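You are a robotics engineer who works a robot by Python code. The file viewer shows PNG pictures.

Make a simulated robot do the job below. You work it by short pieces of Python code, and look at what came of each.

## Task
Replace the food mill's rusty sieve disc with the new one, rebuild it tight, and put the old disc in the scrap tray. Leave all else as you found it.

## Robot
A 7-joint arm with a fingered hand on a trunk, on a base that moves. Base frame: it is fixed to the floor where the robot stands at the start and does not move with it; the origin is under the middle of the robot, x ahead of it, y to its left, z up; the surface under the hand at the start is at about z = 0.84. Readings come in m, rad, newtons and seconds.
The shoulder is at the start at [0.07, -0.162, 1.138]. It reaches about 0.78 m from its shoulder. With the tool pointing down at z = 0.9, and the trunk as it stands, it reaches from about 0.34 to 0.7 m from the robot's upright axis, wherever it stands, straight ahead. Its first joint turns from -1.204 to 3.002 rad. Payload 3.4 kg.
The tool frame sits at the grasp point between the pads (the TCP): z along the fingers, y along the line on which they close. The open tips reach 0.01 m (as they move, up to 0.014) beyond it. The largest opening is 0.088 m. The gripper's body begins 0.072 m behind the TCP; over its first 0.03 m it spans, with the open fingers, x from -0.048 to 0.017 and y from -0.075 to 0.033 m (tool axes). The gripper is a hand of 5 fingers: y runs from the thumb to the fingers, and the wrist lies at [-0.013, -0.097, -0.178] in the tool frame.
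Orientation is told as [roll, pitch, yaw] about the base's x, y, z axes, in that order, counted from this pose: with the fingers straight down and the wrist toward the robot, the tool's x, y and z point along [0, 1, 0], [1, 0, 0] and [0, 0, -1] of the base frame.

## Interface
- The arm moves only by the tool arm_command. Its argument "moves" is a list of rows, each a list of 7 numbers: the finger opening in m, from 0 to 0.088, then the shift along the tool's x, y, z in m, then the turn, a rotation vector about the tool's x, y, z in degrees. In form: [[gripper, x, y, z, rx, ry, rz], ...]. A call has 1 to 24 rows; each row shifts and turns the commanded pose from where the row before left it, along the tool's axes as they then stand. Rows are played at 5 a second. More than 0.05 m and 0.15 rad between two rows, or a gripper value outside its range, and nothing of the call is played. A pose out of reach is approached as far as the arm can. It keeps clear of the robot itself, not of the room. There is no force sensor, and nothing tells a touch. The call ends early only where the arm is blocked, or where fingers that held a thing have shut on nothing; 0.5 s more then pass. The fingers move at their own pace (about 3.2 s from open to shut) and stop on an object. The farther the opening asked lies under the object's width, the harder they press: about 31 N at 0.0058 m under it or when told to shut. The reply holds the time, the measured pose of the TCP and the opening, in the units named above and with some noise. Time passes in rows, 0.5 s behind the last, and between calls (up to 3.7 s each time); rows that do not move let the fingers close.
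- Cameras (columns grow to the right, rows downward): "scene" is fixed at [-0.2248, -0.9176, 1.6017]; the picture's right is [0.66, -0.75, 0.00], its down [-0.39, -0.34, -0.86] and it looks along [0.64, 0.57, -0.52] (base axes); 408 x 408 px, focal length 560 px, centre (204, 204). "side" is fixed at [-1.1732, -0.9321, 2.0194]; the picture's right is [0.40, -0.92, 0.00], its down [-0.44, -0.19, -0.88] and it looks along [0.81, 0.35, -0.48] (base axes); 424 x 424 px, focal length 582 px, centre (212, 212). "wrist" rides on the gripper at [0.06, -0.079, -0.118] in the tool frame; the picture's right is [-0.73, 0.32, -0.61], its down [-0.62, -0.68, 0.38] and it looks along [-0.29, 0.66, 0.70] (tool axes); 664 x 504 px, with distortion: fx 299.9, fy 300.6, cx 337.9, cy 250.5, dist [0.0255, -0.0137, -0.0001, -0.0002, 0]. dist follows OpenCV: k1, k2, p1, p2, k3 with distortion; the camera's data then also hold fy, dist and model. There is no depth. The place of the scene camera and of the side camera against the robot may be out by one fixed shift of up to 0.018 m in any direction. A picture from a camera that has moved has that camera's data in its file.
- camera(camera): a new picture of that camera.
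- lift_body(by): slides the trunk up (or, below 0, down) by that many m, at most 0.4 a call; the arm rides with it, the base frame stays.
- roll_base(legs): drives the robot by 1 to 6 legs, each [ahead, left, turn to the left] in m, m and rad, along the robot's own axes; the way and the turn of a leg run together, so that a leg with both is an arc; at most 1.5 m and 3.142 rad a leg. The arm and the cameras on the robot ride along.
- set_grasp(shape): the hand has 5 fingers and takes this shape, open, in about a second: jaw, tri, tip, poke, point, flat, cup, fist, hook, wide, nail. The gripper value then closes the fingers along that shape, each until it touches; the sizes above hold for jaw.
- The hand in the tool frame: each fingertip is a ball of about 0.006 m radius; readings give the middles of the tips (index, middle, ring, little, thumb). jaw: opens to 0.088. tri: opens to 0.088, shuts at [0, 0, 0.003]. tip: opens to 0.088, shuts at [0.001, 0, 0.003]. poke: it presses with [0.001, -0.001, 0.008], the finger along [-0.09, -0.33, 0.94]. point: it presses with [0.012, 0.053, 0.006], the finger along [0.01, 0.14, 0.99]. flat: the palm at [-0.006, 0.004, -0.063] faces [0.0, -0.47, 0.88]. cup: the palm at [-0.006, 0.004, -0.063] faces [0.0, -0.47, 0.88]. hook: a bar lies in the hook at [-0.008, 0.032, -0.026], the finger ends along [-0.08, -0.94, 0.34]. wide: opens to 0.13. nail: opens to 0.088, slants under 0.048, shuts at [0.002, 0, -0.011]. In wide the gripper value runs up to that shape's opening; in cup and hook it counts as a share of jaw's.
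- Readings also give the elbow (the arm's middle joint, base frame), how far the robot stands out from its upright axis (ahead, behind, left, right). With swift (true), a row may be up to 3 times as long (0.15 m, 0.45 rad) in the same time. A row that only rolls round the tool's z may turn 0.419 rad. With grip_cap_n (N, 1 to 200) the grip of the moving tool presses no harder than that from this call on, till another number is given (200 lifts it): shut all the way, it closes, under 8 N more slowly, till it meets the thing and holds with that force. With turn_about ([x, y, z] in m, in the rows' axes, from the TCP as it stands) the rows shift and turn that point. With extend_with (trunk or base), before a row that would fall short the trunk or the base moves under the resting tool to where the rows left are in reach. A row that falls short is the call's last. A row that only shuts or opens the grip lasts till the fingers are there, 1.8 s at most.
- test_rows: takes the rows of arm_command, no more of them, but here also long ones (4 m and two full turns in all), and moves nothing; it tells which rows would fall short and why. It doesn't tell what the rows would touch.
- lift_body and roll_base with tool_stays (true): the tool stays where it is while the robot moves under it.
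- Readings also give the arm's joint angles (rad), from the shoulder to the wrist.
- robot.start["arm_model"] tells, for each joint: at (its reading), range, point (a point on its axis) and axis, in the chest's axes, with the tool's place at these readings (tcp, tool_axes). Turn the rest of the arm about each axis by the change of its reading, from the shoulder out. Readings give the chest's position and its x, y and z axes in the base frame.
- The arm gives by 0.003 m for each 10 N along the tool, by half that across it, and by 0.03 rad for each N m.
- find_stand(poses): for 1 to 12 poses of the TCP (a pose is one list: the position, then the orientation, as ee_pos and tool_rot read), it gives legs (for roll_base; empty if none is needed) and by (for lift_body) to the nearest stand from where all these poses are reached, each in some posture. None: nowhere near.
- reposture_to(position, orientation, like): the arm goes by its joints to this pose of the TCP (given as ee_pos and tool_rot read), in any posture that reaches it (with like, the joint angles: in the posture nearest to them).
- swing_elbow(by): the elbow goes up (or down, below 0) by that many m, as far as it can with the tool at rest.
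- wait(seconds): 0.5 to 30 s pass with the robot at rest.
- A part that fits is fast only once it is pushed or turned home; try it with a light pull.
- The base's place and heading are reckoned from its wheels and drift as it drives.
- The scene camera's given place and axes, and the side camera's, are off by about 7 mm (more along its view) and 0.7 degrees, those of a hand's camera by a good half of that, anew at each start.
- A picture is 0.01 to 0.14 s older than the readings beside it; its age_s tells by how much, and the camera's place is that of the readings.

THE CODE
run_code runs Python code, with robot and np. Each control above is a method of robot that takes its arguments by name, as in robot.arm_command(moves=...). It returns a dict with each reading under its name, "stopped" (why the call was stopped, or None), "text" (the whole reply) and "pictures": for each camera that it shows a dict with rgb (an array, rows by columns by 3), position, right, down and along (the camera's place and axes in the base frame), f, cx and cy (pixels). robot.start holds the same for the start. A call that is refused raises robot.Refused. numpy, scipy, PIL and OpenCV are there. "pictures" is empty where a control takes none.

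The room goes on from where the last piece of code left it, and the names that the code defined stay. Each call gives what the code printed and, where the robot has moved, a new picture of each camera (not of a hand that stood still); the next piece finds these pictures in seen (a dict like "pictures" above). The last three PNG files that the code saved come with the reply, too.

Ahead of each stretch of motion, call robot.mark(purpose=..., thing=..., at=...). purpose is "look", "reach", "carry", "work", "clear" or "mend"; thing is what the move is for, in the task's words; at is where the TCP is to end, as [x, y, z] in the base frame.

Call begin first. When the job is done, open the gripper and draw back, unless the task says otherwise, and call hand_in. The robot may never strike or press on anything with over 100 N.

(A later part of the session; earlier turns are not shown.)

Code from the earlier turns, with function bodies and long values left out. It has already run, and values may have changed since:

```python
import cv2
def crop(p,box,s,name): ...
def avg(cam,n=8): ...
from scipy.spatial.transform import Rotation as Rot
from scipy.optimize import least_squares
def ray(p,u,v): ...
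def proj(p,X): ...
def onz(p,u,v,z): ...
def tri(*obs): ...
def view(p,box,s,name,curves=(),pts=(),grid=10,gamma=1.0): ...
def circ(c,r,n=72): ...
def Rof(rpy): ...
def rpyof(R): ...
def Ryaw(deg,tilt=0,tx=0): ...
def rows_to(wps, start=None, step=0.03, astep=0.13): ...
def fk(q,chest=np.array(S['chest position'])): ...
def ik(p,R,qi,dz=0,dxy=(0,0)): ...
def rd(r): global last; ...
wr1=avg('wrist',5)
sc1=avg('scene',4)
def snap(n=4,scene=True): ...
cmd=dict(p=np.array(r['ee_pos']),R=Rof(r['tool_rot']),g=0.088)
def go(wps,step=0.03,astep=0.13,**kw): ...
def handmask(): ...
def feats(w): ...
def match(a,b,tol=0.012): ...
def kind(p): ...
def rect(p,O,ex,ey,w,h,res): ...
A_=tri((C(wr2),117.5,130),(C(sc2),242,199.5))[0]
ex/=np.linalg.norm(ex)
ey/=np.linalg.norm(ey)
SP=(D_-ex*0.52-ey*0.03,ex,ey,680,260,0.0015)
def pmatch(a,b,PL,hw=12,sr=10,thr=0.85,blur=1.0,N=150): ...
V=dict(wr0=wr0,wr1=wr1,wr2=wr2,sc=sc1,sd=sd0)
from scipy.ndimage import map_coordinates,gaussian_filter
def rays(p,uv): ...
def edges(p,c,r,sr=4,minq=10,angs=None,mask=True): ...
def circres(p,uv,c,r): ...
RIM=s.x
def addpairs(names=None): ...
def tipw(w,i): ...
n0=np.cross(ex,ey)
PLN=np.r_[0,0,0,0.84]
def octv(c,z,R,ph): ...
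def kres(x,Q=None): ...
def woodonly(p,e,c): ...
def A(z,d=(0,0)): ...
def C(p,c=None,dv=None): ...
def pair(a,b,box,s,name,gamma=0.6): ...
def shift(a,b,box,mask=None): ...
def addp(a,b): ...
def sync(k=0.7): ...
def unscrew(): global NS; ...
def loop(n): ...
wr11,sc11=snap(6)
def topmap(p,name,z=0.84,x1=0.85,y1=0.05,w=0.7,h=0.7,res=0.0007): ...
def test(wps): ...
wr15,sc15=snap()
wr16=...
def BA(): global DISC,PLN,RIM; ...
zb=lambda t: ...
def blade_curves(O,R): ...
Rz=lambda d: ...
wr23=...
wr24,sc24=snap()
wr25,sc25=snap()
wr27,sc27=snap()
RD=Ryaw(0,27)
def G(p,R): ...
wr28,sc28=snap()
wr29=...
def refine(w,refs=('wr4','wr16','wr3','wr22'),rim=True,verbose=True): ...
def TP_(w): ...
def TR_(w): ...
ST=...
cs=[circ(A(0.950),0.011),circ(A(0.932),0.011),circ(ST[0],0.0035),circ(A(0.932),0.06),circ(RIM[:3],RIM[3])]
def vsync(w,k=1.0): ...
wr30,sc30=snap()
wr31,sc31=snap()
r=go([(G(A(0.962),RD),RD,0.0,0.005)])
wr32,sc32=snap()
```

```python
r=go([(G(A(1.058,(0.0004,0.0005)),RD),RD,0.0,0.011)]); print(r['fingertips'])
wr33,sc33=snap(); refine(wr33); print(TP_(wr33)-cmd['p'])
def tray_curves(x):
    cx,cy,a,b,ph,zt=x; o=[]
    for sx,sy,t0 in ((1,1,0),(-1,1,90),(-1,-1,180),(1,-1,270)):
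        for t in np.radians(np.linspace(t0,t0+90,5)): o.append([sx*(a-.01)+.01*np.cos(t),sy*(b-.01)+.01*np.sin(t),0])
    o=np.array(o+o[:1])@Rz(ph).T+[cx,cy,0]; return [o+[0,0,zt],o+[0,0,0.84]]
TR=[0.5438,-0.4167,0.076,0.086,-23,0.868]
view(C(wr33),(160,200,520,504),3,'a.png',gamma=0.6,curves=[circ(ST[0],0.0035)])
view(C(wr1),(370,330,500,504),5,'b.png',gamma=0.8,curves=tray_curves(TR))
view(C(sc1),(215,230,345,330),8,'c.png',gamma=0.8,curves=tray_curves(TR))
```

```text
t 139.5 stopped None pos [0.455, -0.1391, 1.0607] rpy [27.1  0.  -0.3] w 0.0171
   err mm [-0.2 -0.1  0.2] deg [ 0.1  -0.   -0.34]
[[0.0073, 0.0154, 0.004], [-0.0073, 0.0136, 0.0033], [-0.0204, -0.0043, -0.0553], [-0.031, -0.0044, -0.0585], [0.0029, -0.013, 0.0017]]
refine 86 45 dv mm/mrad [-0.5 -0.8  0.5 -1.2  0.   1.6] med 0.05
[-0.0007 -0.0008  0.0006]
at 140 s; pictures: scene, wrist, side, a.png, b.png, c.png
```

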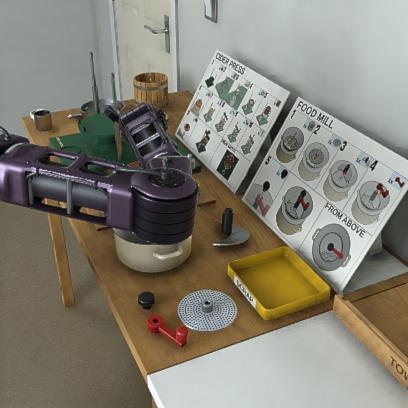

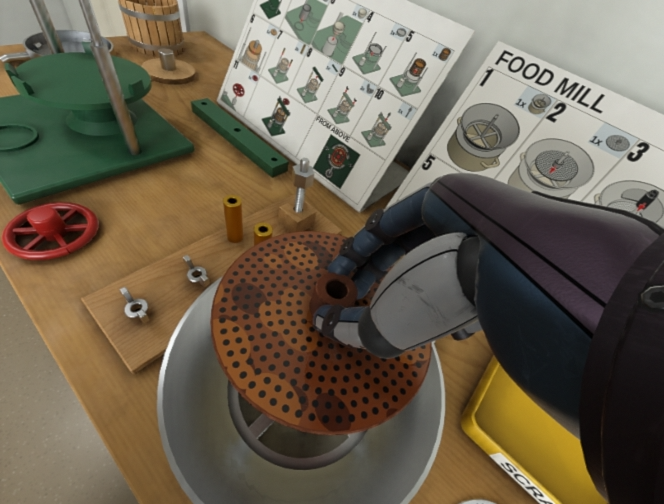

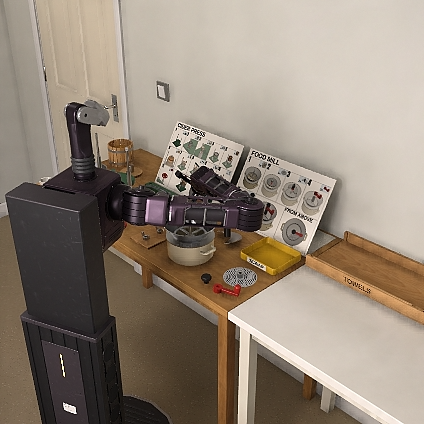

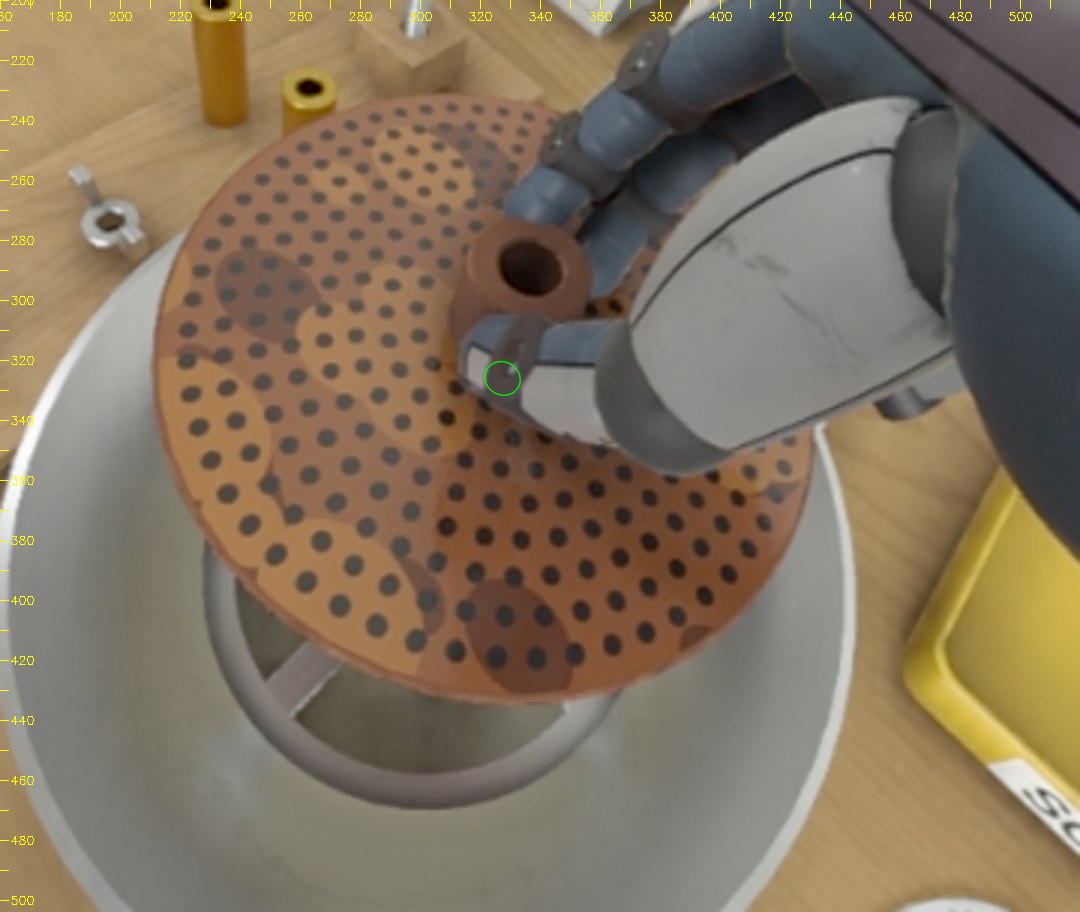

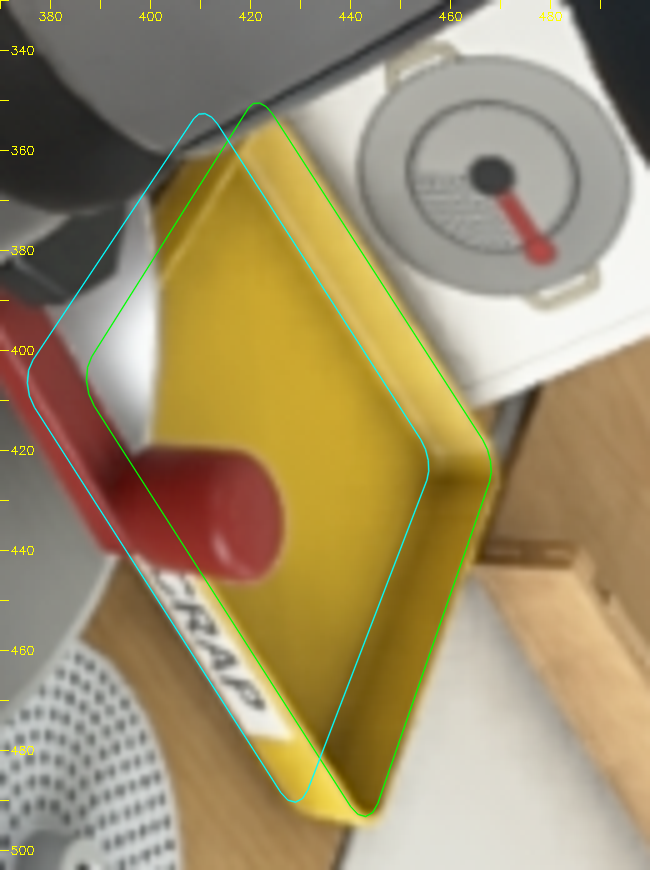

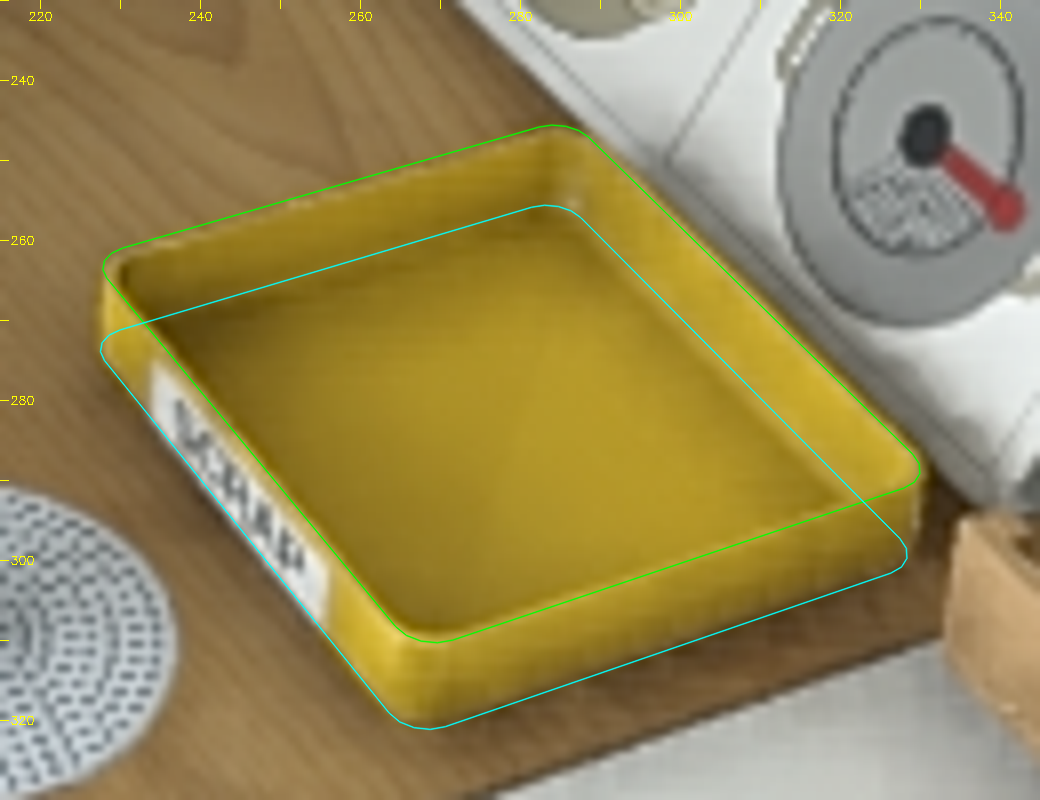

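```python
def toolcam(w):
    q=dict(w); q['tp']=np.zeros(3); q['tR']=np.eye(3); q['dv']=np.zeros(6); return q
def circ3(c,n,r,t=None):
    n=np.array(n)/np.linalg.norm(n); a=np.cross(n,[0.3,1,0.01]); a/=np.linalg.norm(a); b=np.cross(n,a)
    if t is None: t=np.linspace(0,2*np.pi,91)
    return np.array(c)+r*(np.cos(t)[:,None]*a+np.sin(t)[:,None]*b)
def curveres(q,curve,uv):
    P=proj(q,curve); a=P[:-1]; d=P[1:]-a; uv=np.atleast_2d(uv)
    t=np.clip(((uv[:,None]-a)*d).sum(2)/(d*d).sum(1),0,1); e=uv[:,None]-(a+t[...,None]*d); i=np.linalg.norm(e,axis=2).argmin(1); e=e[np.arange(len(uv)),i]; dd=d[i]/np.linalg.norm(d[i],axis=1)[:,None]
    return e[:,0]*dd[:,1]-e[:,1]*dd[:,0]
def cedges(w,curve,sr=5,minq=5,ok=None):
    a=proj(C(w),curve); tg=np.gradient(a,axis=0); tg/=np.linalg.norm(tg,axis=1)[:,None]; n=np.stack([tg[:,1],-tg[:,0]],1)
    im=gaussian_filter(16*np.sqrt(w['rgb'].astype(float)),(0.6,0.6,0)); s=np.arange(-sr,sr+.01,0.25); out=[]
    for ai,ni in zip(a,n):
        if ok and not ok(*ai): continue
        P=ai+s[:,None]*ni-0.5; v=np.stack([map_coordinates(im[...,k],[P[:,1],P[:,0]],order=1) for k in range(3)],1)
        g=np.linalg.norm(gaussian_filter(np.gradient(v,0.25,axis=0),(2,0)),axis=1); i=g.argmax()
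        if g[i]>minq and 1<i<len(s)-2: out.append(ai+s[i]*ni)
    return np.array(out)
def fitdisc(w,c0,bore,n0=(0,0)):
    x=np.r_[c0,n0]; q=C(w)
    for sr in (7,3):
        e=cedges(w,circ3(x[:3],[*x[3:],1],0.060),sr=sr,ok=lambda u,v:u<340 or v>355)
        def f(x):
            n=np.array([*x[3:],1]); n/=np.linalg.norm(n); return np.r_[curveres(q,circ3(x[:3],n,0.060),e),3*(proj(q,x[:3]+0.018*n)[0]-bore)]
        s=least_squares(f,x,loss='soft_l1',f_scale=0.5,x_scale=[.001]*3+[.02]*2); x=s.x
    print('disc centre',x[:3],'tilt deg',np.degrees(x[3:]).round(1),'n',len(e),'med',np.median(abs(s.fun)).round(2),s.fun[-2:].round(1)); n=np.array([*x[3:],1]); return x[:3],n/np.linalg.norm(n)
c31,n31=fitdisc(wr31,A(0.931),(339.5,291.5))
c,n=fitdisc(wr33,A(1.047),(336.7,289.3)); cd_t=TR_(wr33).T@(c-TP_(wr33)); nd_t=TR_(wr33).T@n; print(cd_t,nd_t)
def level(R,n_t):
    n=R@n_t; ax=np.cross(n,[0,0,1]); return Rot.from_rotvec(ax/np.linalg.norm(ax)*np.arccos(n[2])).as_matrix()@R
RT=level(Ryaw(-32,27),nd_t); PT_=np.array([0.5445,-0.419])
wps=[((0.495,-0.26,1.055),Ryaw(-15,27),0.0),((0.535,-0.385,0.99),Ryaw(-30,27),0.0),(np.r_[PT_,0.915]-RT@cd_t,RT,0.0),(np.r_[PT_,0.875]-RT@cd_t,RT,0.0,0.02)]
rows,_=rows_to(wps+[(np.r_[PT_,0.844]-RT@cd_t,None,0.0)],step=1,astep=3); t=robot.test_rows(moves=rows)['text']; print(t)
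if 'would fall short' not in t and np.degrees(np.arccos(n[2]))<12:
    r=go(wps,grip_cap_n=8); print(r['joint angles'],r['elbow'],r['fingertips'])
    wr34,sc34=snap()
    view(C(wr34),(130,150,520,504),2.7,'a.png',gamma=0.6,curves=tray_curves([*PT_,*TR[2:]]))
    view(C(sc34),(215,210,345,330),8,'c.png',gamma=0.8,curves=tray_curves([*PT_,*TR[2:]]))
```

```text
disc centre [ 0.4557 -0.1375  0.9303] tilt deg [ 0.4 -0.2] n 55 med 0.37 [ 0.6 -3.4]
disc centre [ 0.4554 -0.1355  1.047 ] tilt deg [ 3.7 -0.6] n 40 med 0.29 [ 2.8 -0.2]
[-0.0025  0.0009  0.0145] [ 0.4439  0.064  -0.8938]
every row is in reach
fingertips at the last pose, as now bent (base frame): [[0.556, -0.424, 0.859], [0.547, -0.434, 0.853], [0.509, -0.455, 0.898], [0.503, -0.464, 0.897], [0.528, -0.413, 0.856]]
t 143.2 stopped None pos [0.5402, -0.4232, 0.8906] rpy [ 26.4  -3.8 -32.3] w 0.0148
   err mm [-0.6 -1.6  1.5] deg [-0.1  -0.07 -0.34]
[0.934, 1.253, -1.443, 1.393, 0.859, -0.295, 1.367] [0.1718, -0.4443, 1.1697] [[0.0071, 0.0157, 0.004], [-0.0068, 0.0135, 0.0032], [-0.0204, -0.0043, -0.0553], [-0.031, -0.0044, -0.0585], [0.0013, -0.0127, 0.0019]]
at 143 s; pictures: scene, wrist, side, a.png, c.png
```

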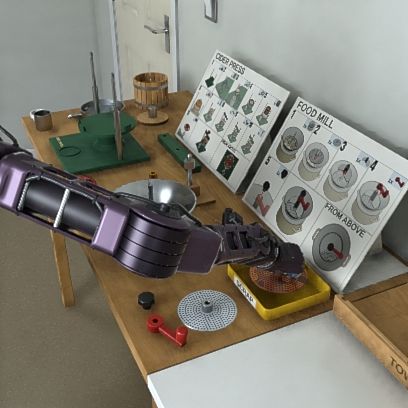

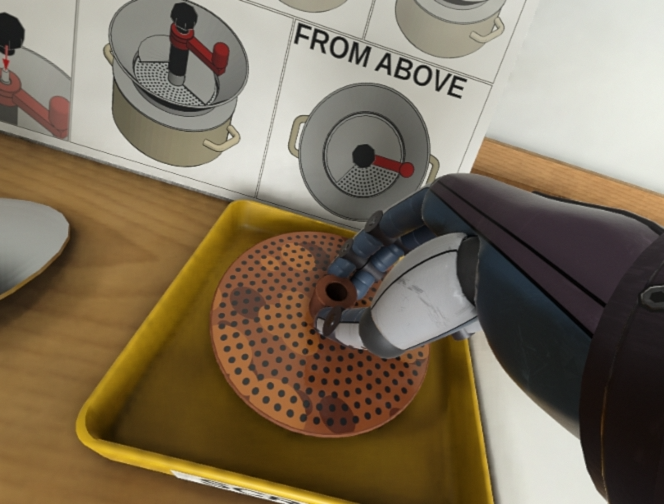

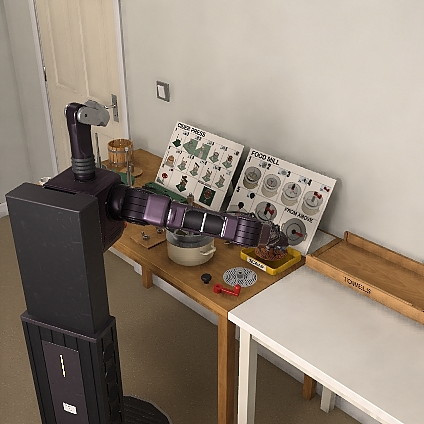

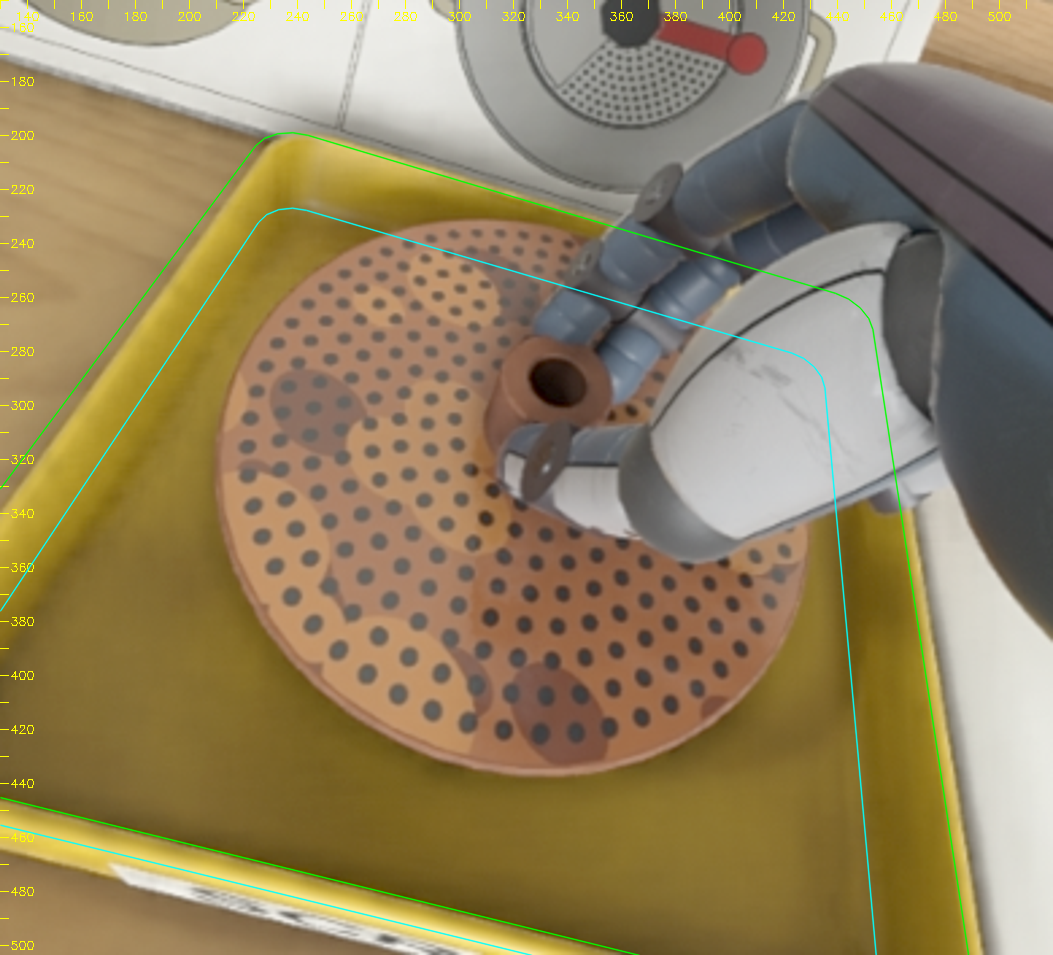

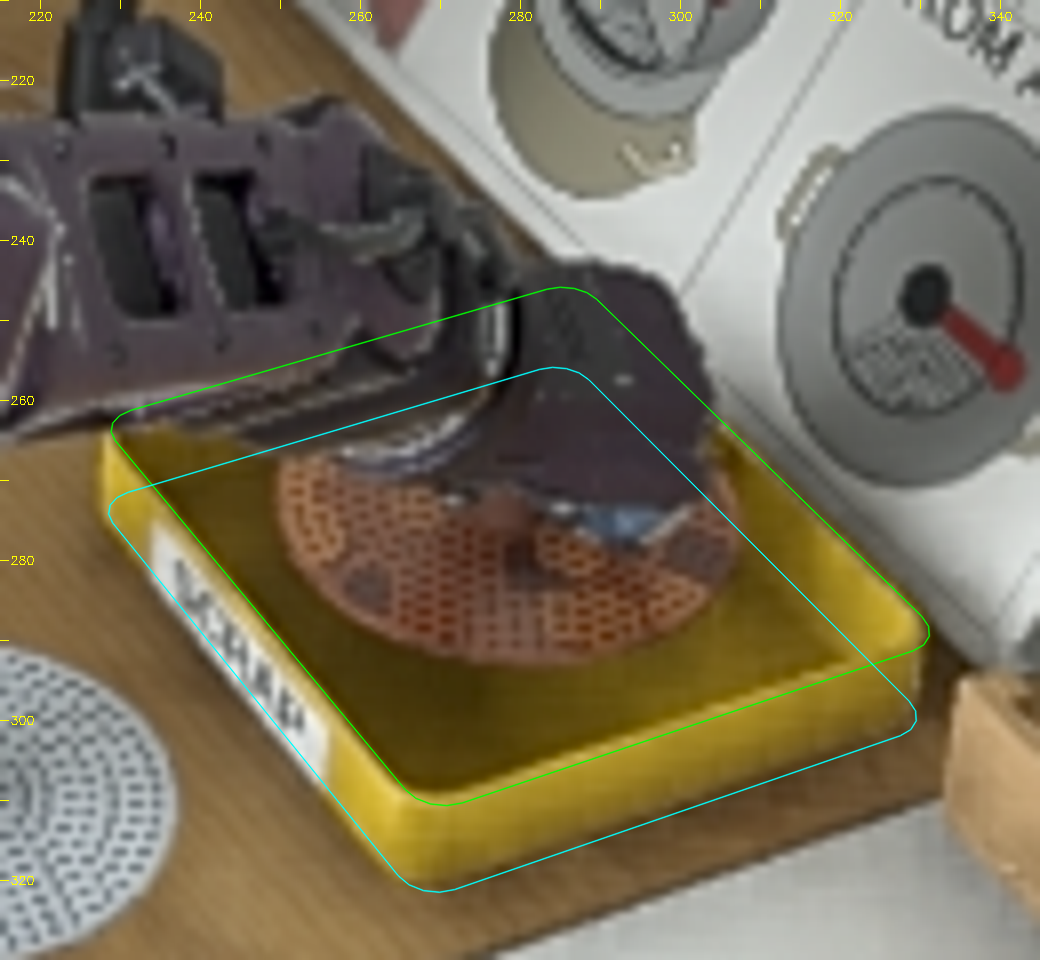

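```python
PT_=np.array([0.5435,-0.4175])
r=go([(np.r_[PT_,0.851]-RT@cd_t,RT,0.0,0.01),(np.r_[PT_,0.8435]-RT@cd_t,RT,0.0,0.003)]); print(r['fingertips'])
robot.mark(purpose='clear',thing='rusty sieve disc',at=[0.535,-0.42,0.90])
r=go([(None,None,0.044),(np.r_[PT_,0.885]-RT@cd_t,None,None,0.015)])
wr35,sc35=snap(); sync(0.4)
RN=Ryaw(-12,27); ND=np.array([0.3896,-0.3577])
robot.mark(purpose='reach',thing='new sieve disc',at=list(G((*ND,0.853),RN)))
r=go([((0.50,-0.405,0.92),Ryaw(-26,27),0.044),((0.42,-0.37,0.915),Ryaw(-15,27),None),(G((*ND,0.893),RN),RN,None,0.02),(G((*ND,0.872),RN),RN,None,0.011)]); print(r['joint angles'],r['elbow'])
wr36,sc36=snap(); refine(wr36,rim=False)
cs=[circ((*ND,0.8593),0.011),circ((*ND,0.8412),0.011),circ((*ND,0.8412),0.06)]
view(C(wr35),(130,150,520,504),2.2,'b.png',gamma=0.6)
view(C(wr36),(190,200,460,470),3.7,'a.png',gamma=0.8,curves=cs)
```

```text
t 144.7 stopped None pos [0.5367, -0.4211, 0.8596] rpy [ 26.5  -3.9 -32.3] w 0.0148
   err mm [-3.1 -1.   2. ] deg [-0.07 -0.22 -0.33]
[[0.0071, 0.0157, 0.004], [-0.0068, 0.0135, 0.0032], [-0.0204, -0.0043, -0.0553], [-0.031, -0.0044, -0.0585], [0.0013, -0.0127, 0.0019]]
t 146.9 stopped None pos [0.5363, -0.421, 0.9005] rpy [ 26.5  -3.8 -32.4] w 0.0442
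   err mm [-3.5 -0.9  1.4] deg [-0.01 -0.13 -0.44]
t 149.7 stopped None pos [0.3879, -0.3607, 0.8754] rpy [ 26.9   0.4 -11.9] w 0.044
   err mm [-1.9 -1.3  0.9] deg [0.01 0.41 0.14]
[0.768, 1.555, -1.562, 1.824, 0.712, -0.051, 1.323] [0.0957, -0.4714, 1.2141]
refine 31 0 dv mm/mrad [ 0.3  0.3 -0.3 -1.8  0.7  1.4] med 0.1
at 150 s; pictures: scene, wrist, side, b.png, a.png
```

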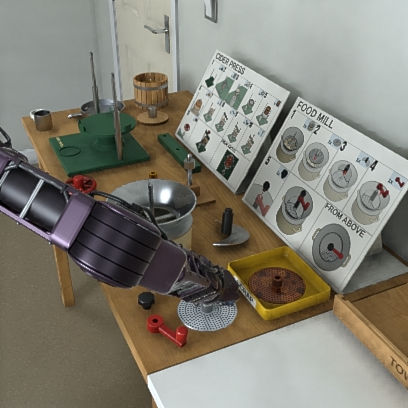

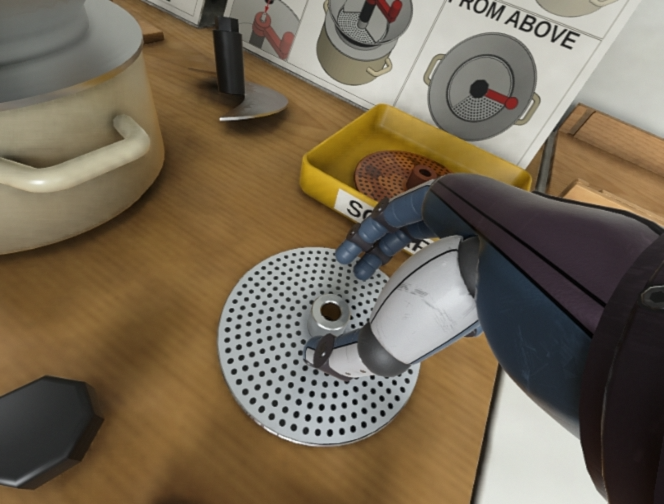

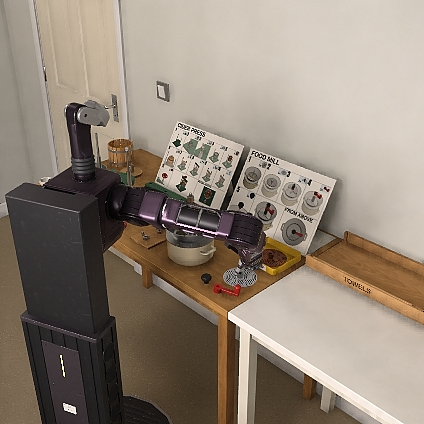

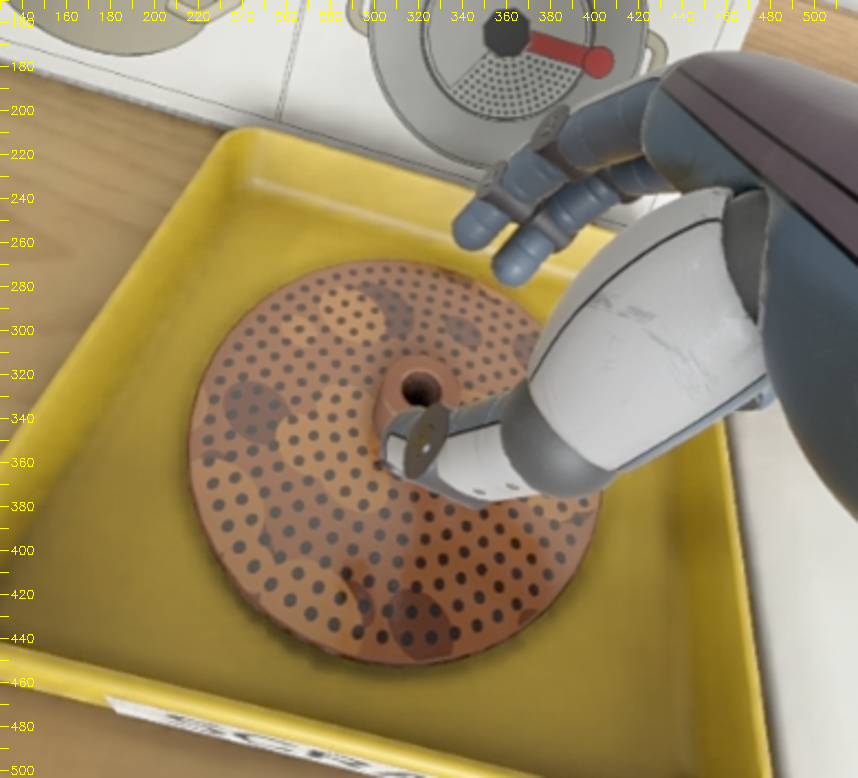

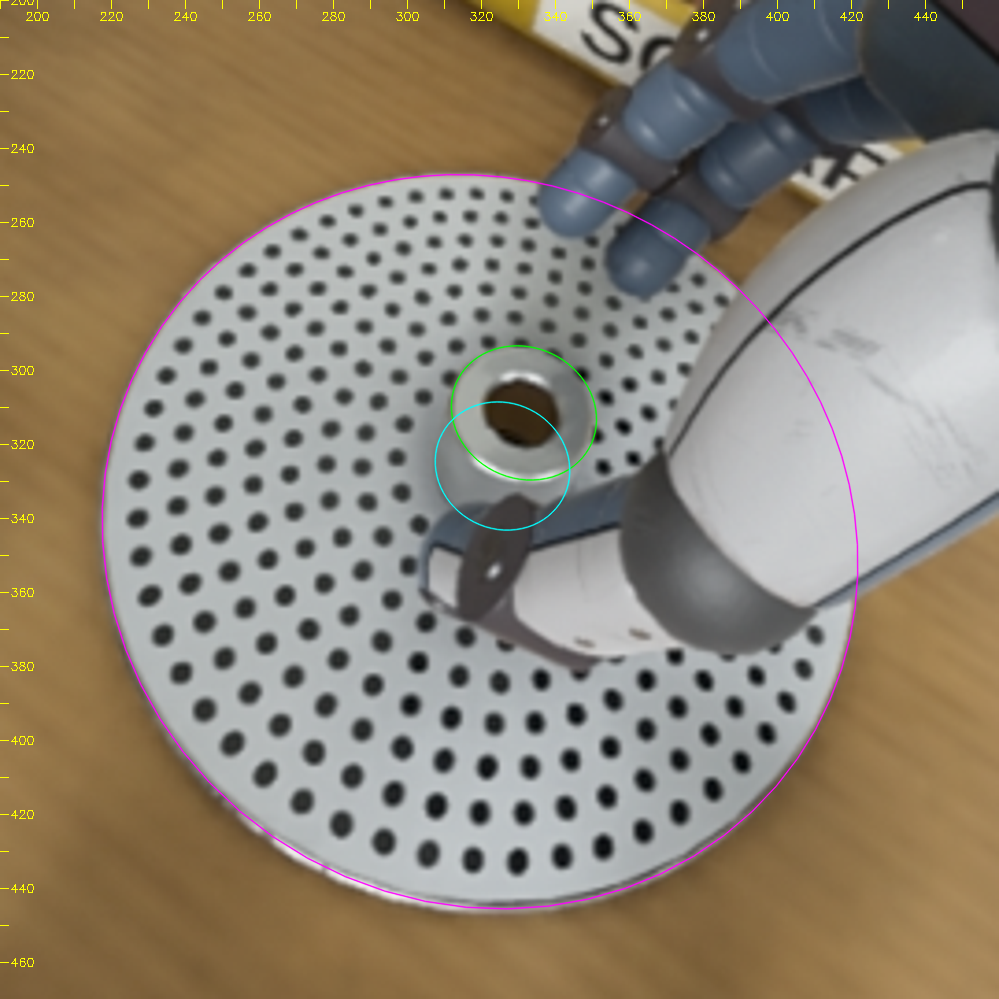

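```python
vsync(wr36,0.9)
r=go([(G((*ND,0.8522),RN),RN,0.038,0.007),(None,None,0.0),(None,None,0.0)],grip_cap_n=9); print(r['fingertips'])
wr37,sc37=snap(); refine(wr37,rim=False)
robot.mark(purpose='carry',thing='new sieve disc',at=list(G(A(0.942),RD)))
r=go([(G((*ND,0.862),RN),RN,0.0,0.005),(G((*ND,0.90),RN),RN,0.0,0.019)]); print(r['fingertips'])
wr38,sc38=snap(); refine(wr38,rim=False)
pair(wr37,wr38,(200,210,450,460),3,'a.png',gamma=0.9)
```

```text
vsync mm [-1.5 -1.   0.6]
t 152.9 stopped None pos [0.3886, -0.3587, 0.8552] rpy [ 27.    0.6 -11.6] w 0.0167
   err mm [-1.2  0.7  0.5] deg [0.16 0.55 0.43]
[[0.0068, 0.0111, 0.0037], [-0.0081, 0.0119, 0.0033], [-0.0216, -0.0058, -0.0523], [-0.0304, -0.0072, -0.0576], [-0.0003, -0.0155, 0.0023]]
refine 21 0 dv mm/mrad [ 0.6 -0.6 -0.  -3.5  1.  -0.2] med 0.14
t 154.4 stopped None pos [0.3892, -0.3605, 0.903] rpy [ 27.    0.2 -11.9] w 0.015
   err mm [-0.6 -1.1  0.5] deg [0.03 0.23 0.08]
[[0.0068, 0.0111, 0.0037], [-0.0081, 0.0119, 0.0033], [-0.0207, -0.0025, -0.0547], [-0.031, -0.0041, -0.0603], [-0.0008, -0.0147, 0.0018]]
refine 63 0 dv mm/mrad [-0.   0.2  0.2 -4.4  0.3 -1.1] med 0.11
at 154 s; pictures: scene, wrist, side, a.png
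```

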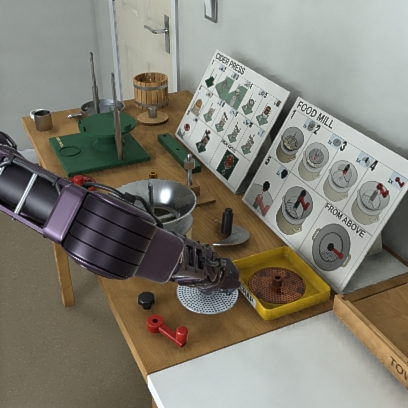

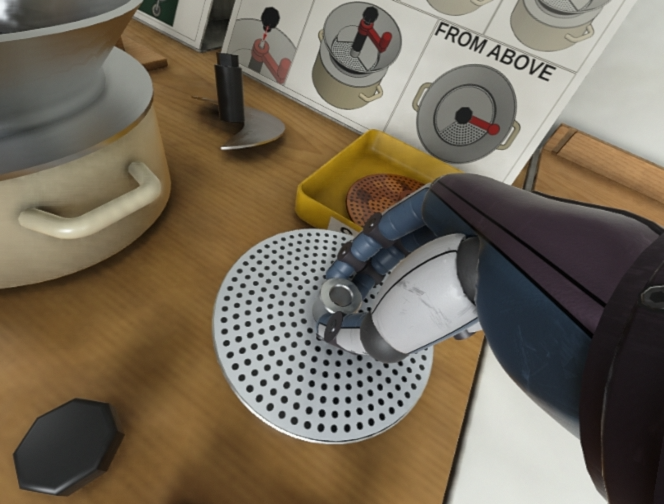

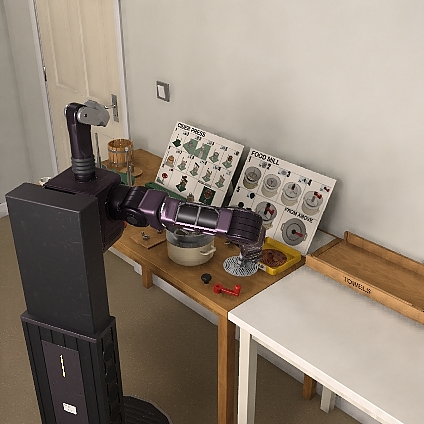

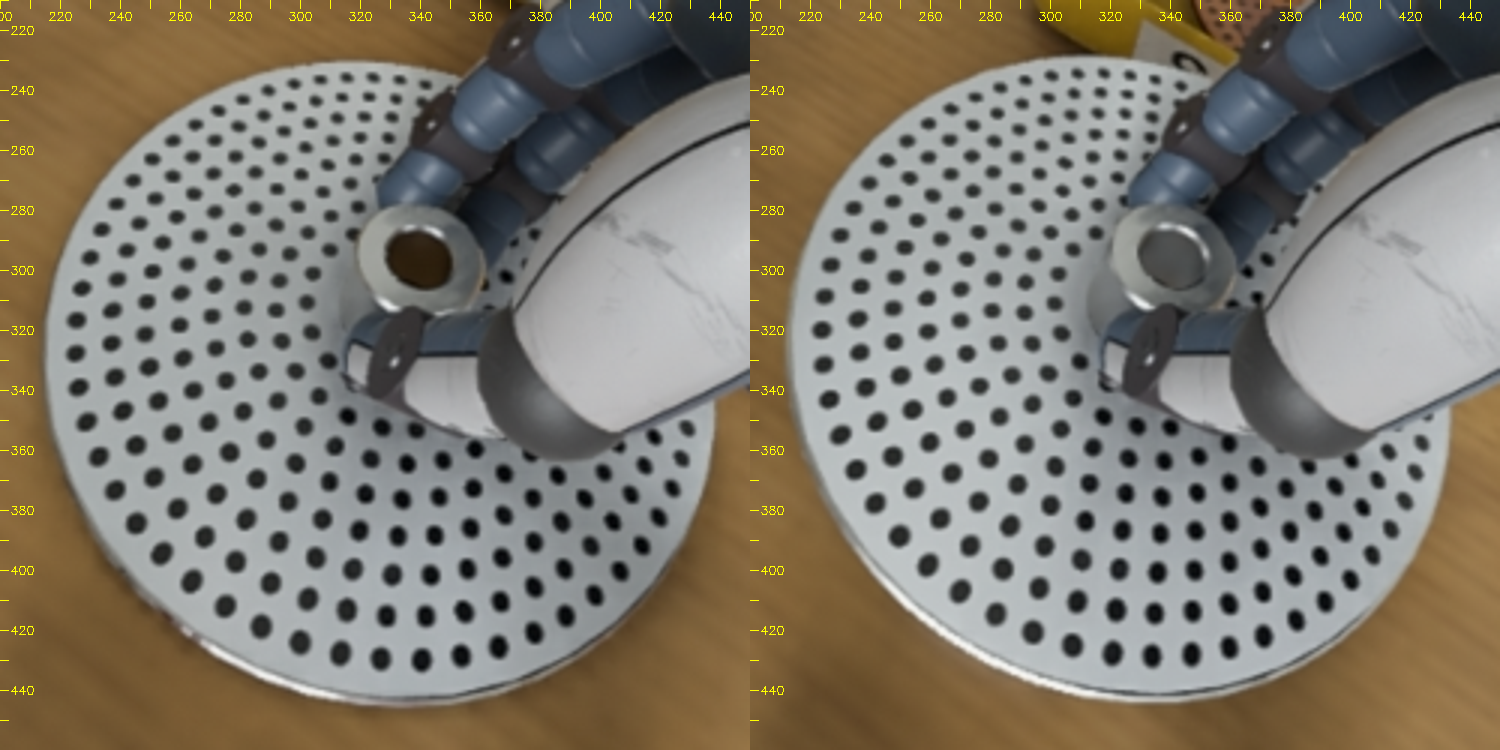

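```python
def holes(w,c,n):
    g=cv2.cvtColor(w['rgb'],cv2.COLOR_RGB2GRAY).astype(np.float32); bg=cv2.morphologyEx(g,cv2.MORPH_CLOSE,cv2.getStructuringElement(cv2.MORPH_ELLIPSE,(13,13)))
    d=1-g/np.maximum(bg,1); N,lab,st,ce=cv2.connectedComponentsWithStats((d>0.42).astype(np.uint8)); q=C(w); out=[]
    hm=np.zeros(g.shape,np.uint8); cv2.fillPoly(hm,[np.array([(300,365),(305,300),(322,262),(355,215),(664,150),(664,400),(440,345),(410,378),(345,386)])],1)
    for i in range(1,N):
        if not(6<=st[i,4]<=70 and st[i,2]<11 and st[i,3]<11 and st[i,4]>0.55*st[i,2]*st[i,3]) or hm[int(ce[i,1]),int(ce[i,0])]: continue
        m=cv2.dilate((lab==i).astype(np.uint8),np.ones((3,3),np.uint8)); Y,X=np.nonzero(m); ww=np.clip(d[Y,X]-0.15,0,1); uv=np.array([X@ww,Y@ww])/ww.sum()+0.5
        r_=rays(q,uv)[0]; P=q['position']+r_*((c-q['position'])@n)/(r_@n)
        if 0.014<np.linalg.norm(P-c)<0.0585: out.append(uv)
    return np.array(out)
def radii(w,uv,c,n):
    q=C(w); d=rays(q,uv); P=q['position']+d*(((c-q['position'])@n)/(d@n))[:,None]; return np.linalg.norm(P-c,axis=1)
c0=np.r_[ND,0.8415]; z_=np.array([0,0,1.]); uv=holes(wr36,c0,z_); rr=np.sort(radii(wr36,uv,c0,z_)); grp=np.split(rr,np.nonzero(np.diff(rr)>0.002)[0]+1); RINGS=np.array([np.median(g) for g in grp if len(g)>2]); print(RINGS,[len(g) for g in grp])
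def ringres(w,uv,c,n): r_=radii(w,uv,c,n); return r_-RINGS[abs(r_[:,None]-RINGS).argmin(1)]
for it in range(8):
    s=least_squares(lambda x:ringres(wr36,uv,np.r_[x,0.8415],z_)*1000,c0[:2],loss='soft_l1',f_scale=0.2,x_scale=0.001); c0=np.r_[s.x,0.8415]
    r_=radii(wr36,uv,c0,z_); k=abs(r_[:,None]-RINGS).argmin(1); RINGS=np.array([np.median(r_[k==i]) for i in range(len(RINGS))])
print(c0,RINGS,np.median(abs(s.fun)))
def discpose(w,ct,nt):
    c=TP_(w)+TR_(w)@ct; n=TR_(w)@nt; uv=holes(w,c,n)
    def N(x): v=np.array([x[3],x[4],1]); return v/np.linalg.norm(v)
    s=least_squares(lambda x:ringres(w,uv,x[:3],N(x))*1000,np.r_[c,n[:2]/n[2]],loss='soft_l1',f_scale=0.2,x_scale=[.001]*3+[.02]*2); c,n=s.x[:3],N(s.x)
    print('disc',c,'tilt',np.degrees(n[:2]).round(2),len(uv),'med mm',np.median(abs(s.fun)).round(3),'bore px',proj(C(w),c+0.0178*n)[0].round(1))
    return c,n,TR_(w).T@(c-TP_(w)),TR_(w).T@n
_,_,cd_t,nd_t=discpose(wr37,TR_(wr37).T@(c0-TP_(wr37)),TR_(wr37).T@z_)
_,_,cd_t,nd_t=discpose(wr38,cd_t,nd_t); print(cd_t,nd_t)
RI=level(RD,nd_t); SX=np.array([0.4542,-0.1379])
wps=[((0.395,-0.345,0.98),Ryaw(-8,27),0.0),((0.415,-0.28,1.05),Ryaw(-3,27),0.0),((0.445,-0.18,1.072),RI,0.0),(np.r_[SX,1.052]-RI@cd_t,RI,0.0,0.015),(np.r_[SX,1.0385]-RI@cd_t,RI,0.0,0.007)]
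rows,_=rows_to(wps,step=1,astep=3); t=robot.test_rows(moves=rows)['text']; print(t)
if 'would fall short' not in t and np.degrees(np.arccos((RD@nd_t)[2]))<5:
    r=go(wps); print(r['fingertips'])
    wr39,sc39=snap(6); refine(wr39); c,n,cd_t,nd_t=discpose(wr39,cd_t,nd_t); print('off mm',(c[:2]-SX)*1000)
    view(C(wr39),(140,200,480,504),3,'a.png',gamma=0.8,curves=[circ3(c,n,0.06),circ3(c+0.0178*n,n,0.011),circ(RIM[:3],RIM[3]),circ(ST[0],0.004)])
```

```text
[0.017  0.0224 0.0279 0.0333 0.0387 0.0442 0.0496 0.055 ] [4, 8, 11, 18, 23, 29, 34, 40]
[ 0.3895 -0.3576  0.8415] [0.0169 0.0223 0.0278 0.0332 0.0386 0.0441 0.0495 0.0549] 0.031769721968402664
disc [ 0.3887 -0.3575  0.8412] tilt [-0.19  0.26] 159 med mm 0.029 bore px [340.2 295.7]
disc [ 0.3893 -0.3579  0.8888] tilt [-0.37 -3.39] 156 med mm 0.03 bore px [341.2 295.5]
[-0.0044 -0.0003  0.014 ] [ 0.3962  0.0025 -0.9182]
every row is in reach
fingertips at the last pose, as now bent (base frame): [[0.466, -0.131, 1.052], [0.466, -0.145, 1.046], [0.451, -0.18, 1.094], [0.45, -0.191, 1.095], [0.439, -0.139, 1.05]]
t 158.1 stopped None pos [0.4546, -0.1393, 1.0524] rpy [23.5 -0.1  0. ] w 0.0154
   err mm [ 0.1  0.1 -0.6] deg [ 0.21  0.09 -0.  ]
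[[0.0068, 0.0111, 0.0037], [-0.0081, 0.0119, 0.0033], [-0.0207, -0.0025, -0.0547], [-0.031, -0.0041, -0.0603], [-0.0008, -0.0147, 0.0018]]
refine 85 53 dv mm/mrad [ 0.7 -0.1 -0.7 -2.5  0.   1.6] med 0.05
disc [ 0.4549 -0.1379  1.0371] tilt [ 0.18 -0.03] 157 med mm 0.028 bore px [341.1 295.5]
off mm [0.708  0.0123]
at 158 s; pictures: scene, wrist, side, a.png
```

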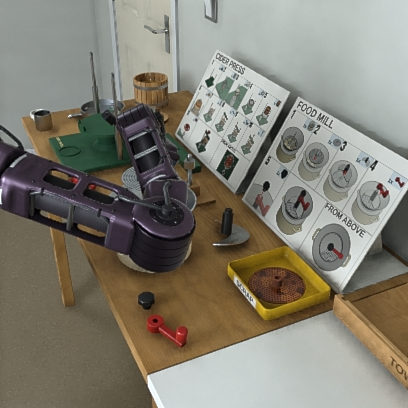

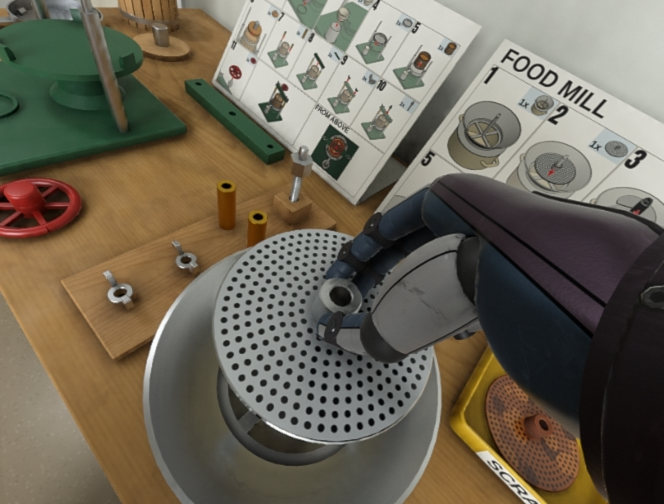

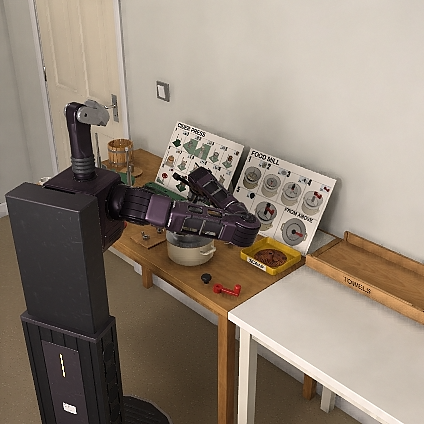

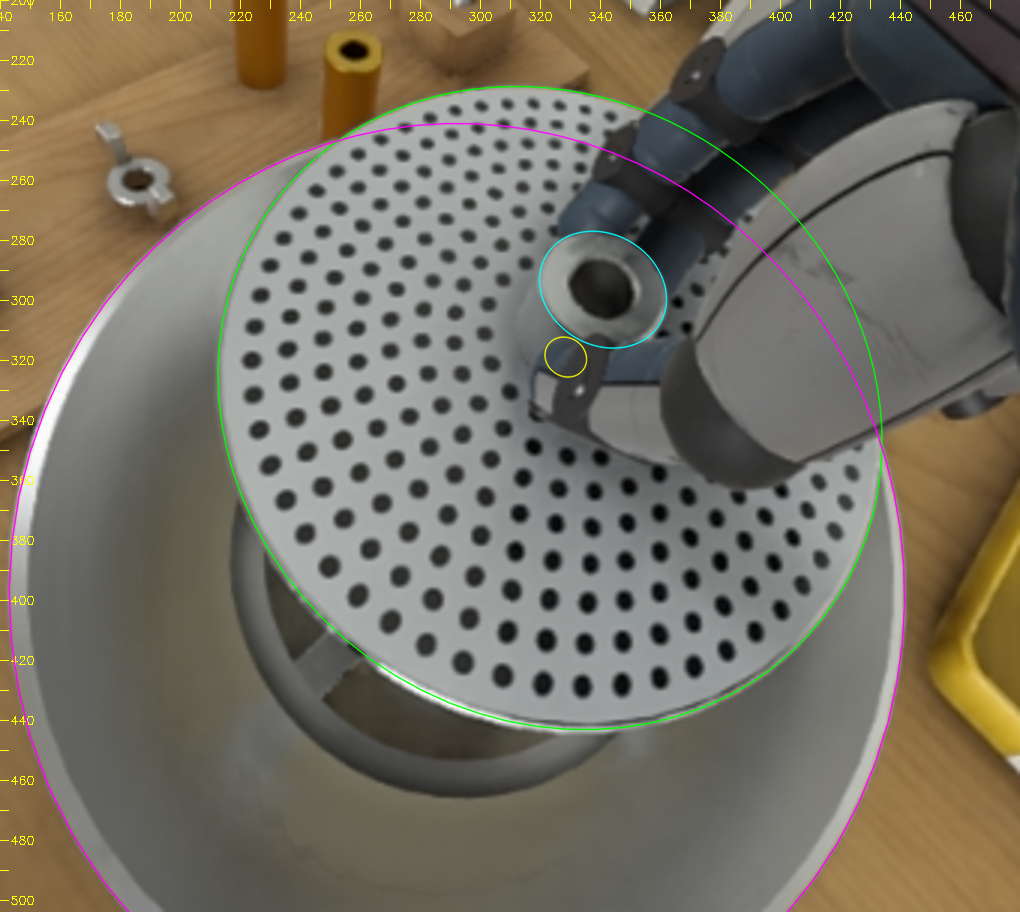

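```python
vsync(wr39,0.9)
r=go([(np.r_[SX,1.028]-RI@cd_t,RI,0.0,0.003),(np.r_[SX,1.005]-RI@cd_t,RI,0.0,0.005)]); print(r['fingertips'])
wr40,sc40=snap(); refine(wr40); c,n,cd2,nd2=discpose(wr40,cd_t,nd_t); print('off mm',(c[:2]-SX)*1000,TP_(wr40)-cmd['p'])
view(C(wr40),(140,200,480,504),3,'a.png',gamma=0.8,curves=[circ3(c,n,0.06)])
```

```text
vsync mm [ 0.8  0.  -1.4]
t 160.2 stopped None pos [0.4545, -0.1384, 1.021] rpy [23.5 -0.1  0. ] w 0.013
   err mm [-0.1  1.   1.5] deg [ 0.21  0.09 -0.  ]
[[0.0066, 0.0114, 0.0036], [-0.0079, 0.0124, 0.0038], [-0.0207, -0.0025, -0.0547], [-0.031, -0.0041, -0.0603], [0.0003, -0.0146, 0.0032]]
refine 94 54 dv mm/mrad [-0.1 -0.6 -0.3 -2.4 -0.   1.5] med 0.06
disc [ 0.4542 -0.1372  1.0058] tilt [-0.43  0.29] 158 med mm 0.029 bore px [340.3 295.6]
off mm [0.0162 0.7001] [-0.0001  0.0004  0.0011]
at 160 s; pictures: scene, wrist, side, a.png
```

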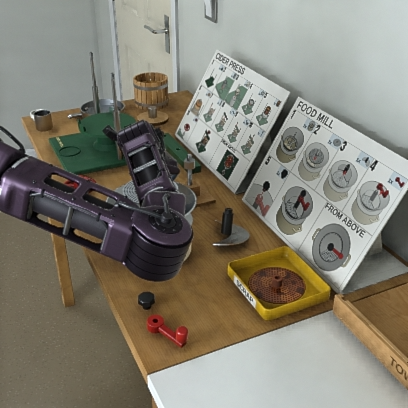

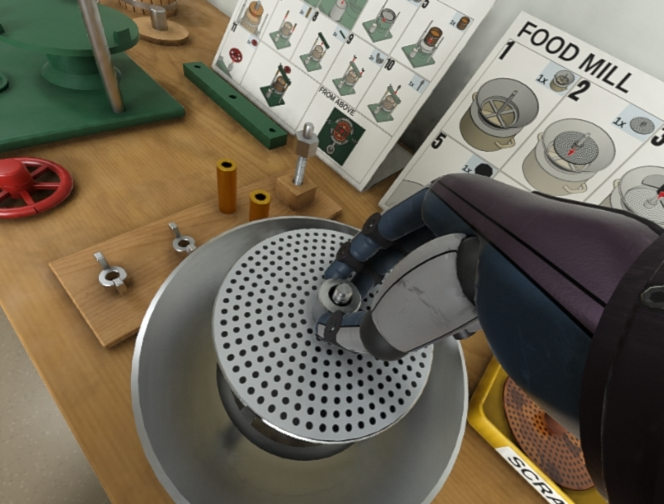

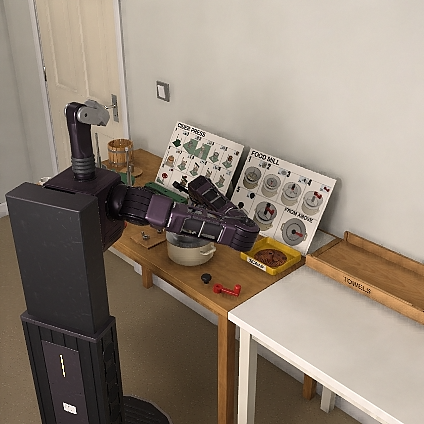

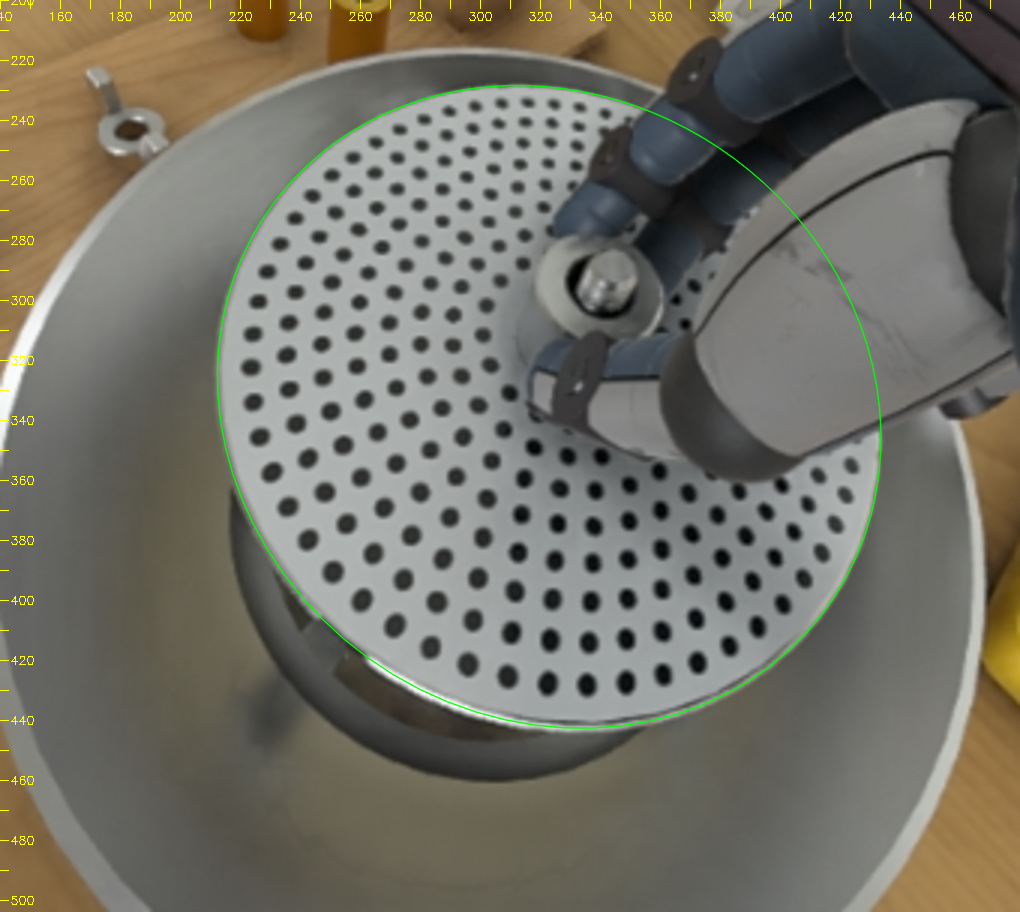

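```python
vsync(wr40,0.6)
RI2=RI@Rot.from_euler('y',1.0,degrees=True).as_matrix()
r=go([(np.r_[SX,0.942]-RI2@cd_t,RI2,0.0,0.011),(np.r_[SX,0.9288]-RI2@cd_t,RI2,0.0,0.0035)]); print(r['fingertips'])
wr41,sc41=snap(); refine(wr41); c,n,cd2,nd2=discpose(wr41,cd_t,nd_t); print('off mm',(c[:2]-SX)*1000,TP_(wr41)-cmd['p'])
print('old disc when seated:'); _=discpose(wr30,TR_(wr30).T@(A(0.931)-TP_(wr30)),TR_(wr30).T@z_); _=discpose(wr29,TR_(wr29).T@(A(0.931)-TP_(wr29)),TR_(wr29).T@z_)
pair(wr31,wr41,(200,130,460,460),3,'a.png',gamma=0.7)
```

```text
vsync mm [-0.1  0.4  1.1]
t 162.5 stopped None pos [0.4539, -0.1395, 0.9457] rpy [24.4 -0.3  0.1] w 0.0136
   err mm [-0.7  0.2  2.4] deg [ 0.01 -0.2   0.11]
[[0.0066, 0.0114, 0.0036], [-0.0078, 0.0121, 0.0036], [-0.0207, -0.0025, -0.0547], [-0.031, -0.0041, -0.0603], [0.0008, -0.0154, 0.0024]]
refine 75 40 dv mm/mrad [ 0.3 -0.5 -0.7 -2.7 -1.1  1. ] med 0.09
disc [ 0.4542 -0.1376  0.9309] tilt [-0.27  0.2 ] 159 med mm 0.033 bore px [339.7 294. ]
off mm [-0.0218  0.3041] [-0.0003 -0.0003  0.0017]
old disc when seated:
disc [ 0.455  -0.1375  0.9307] tilt [-0.19 -0.06] 93 med mm 0.036 bore px [340.  297.9]
disc [ 0.4549 -0.1377  0.9308] tilt [-0.09 -0.04] 129 med mm 0.042 bore px [320.7 339.9]
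at 163 s; pictures: scene, wrist, side, a.png
```

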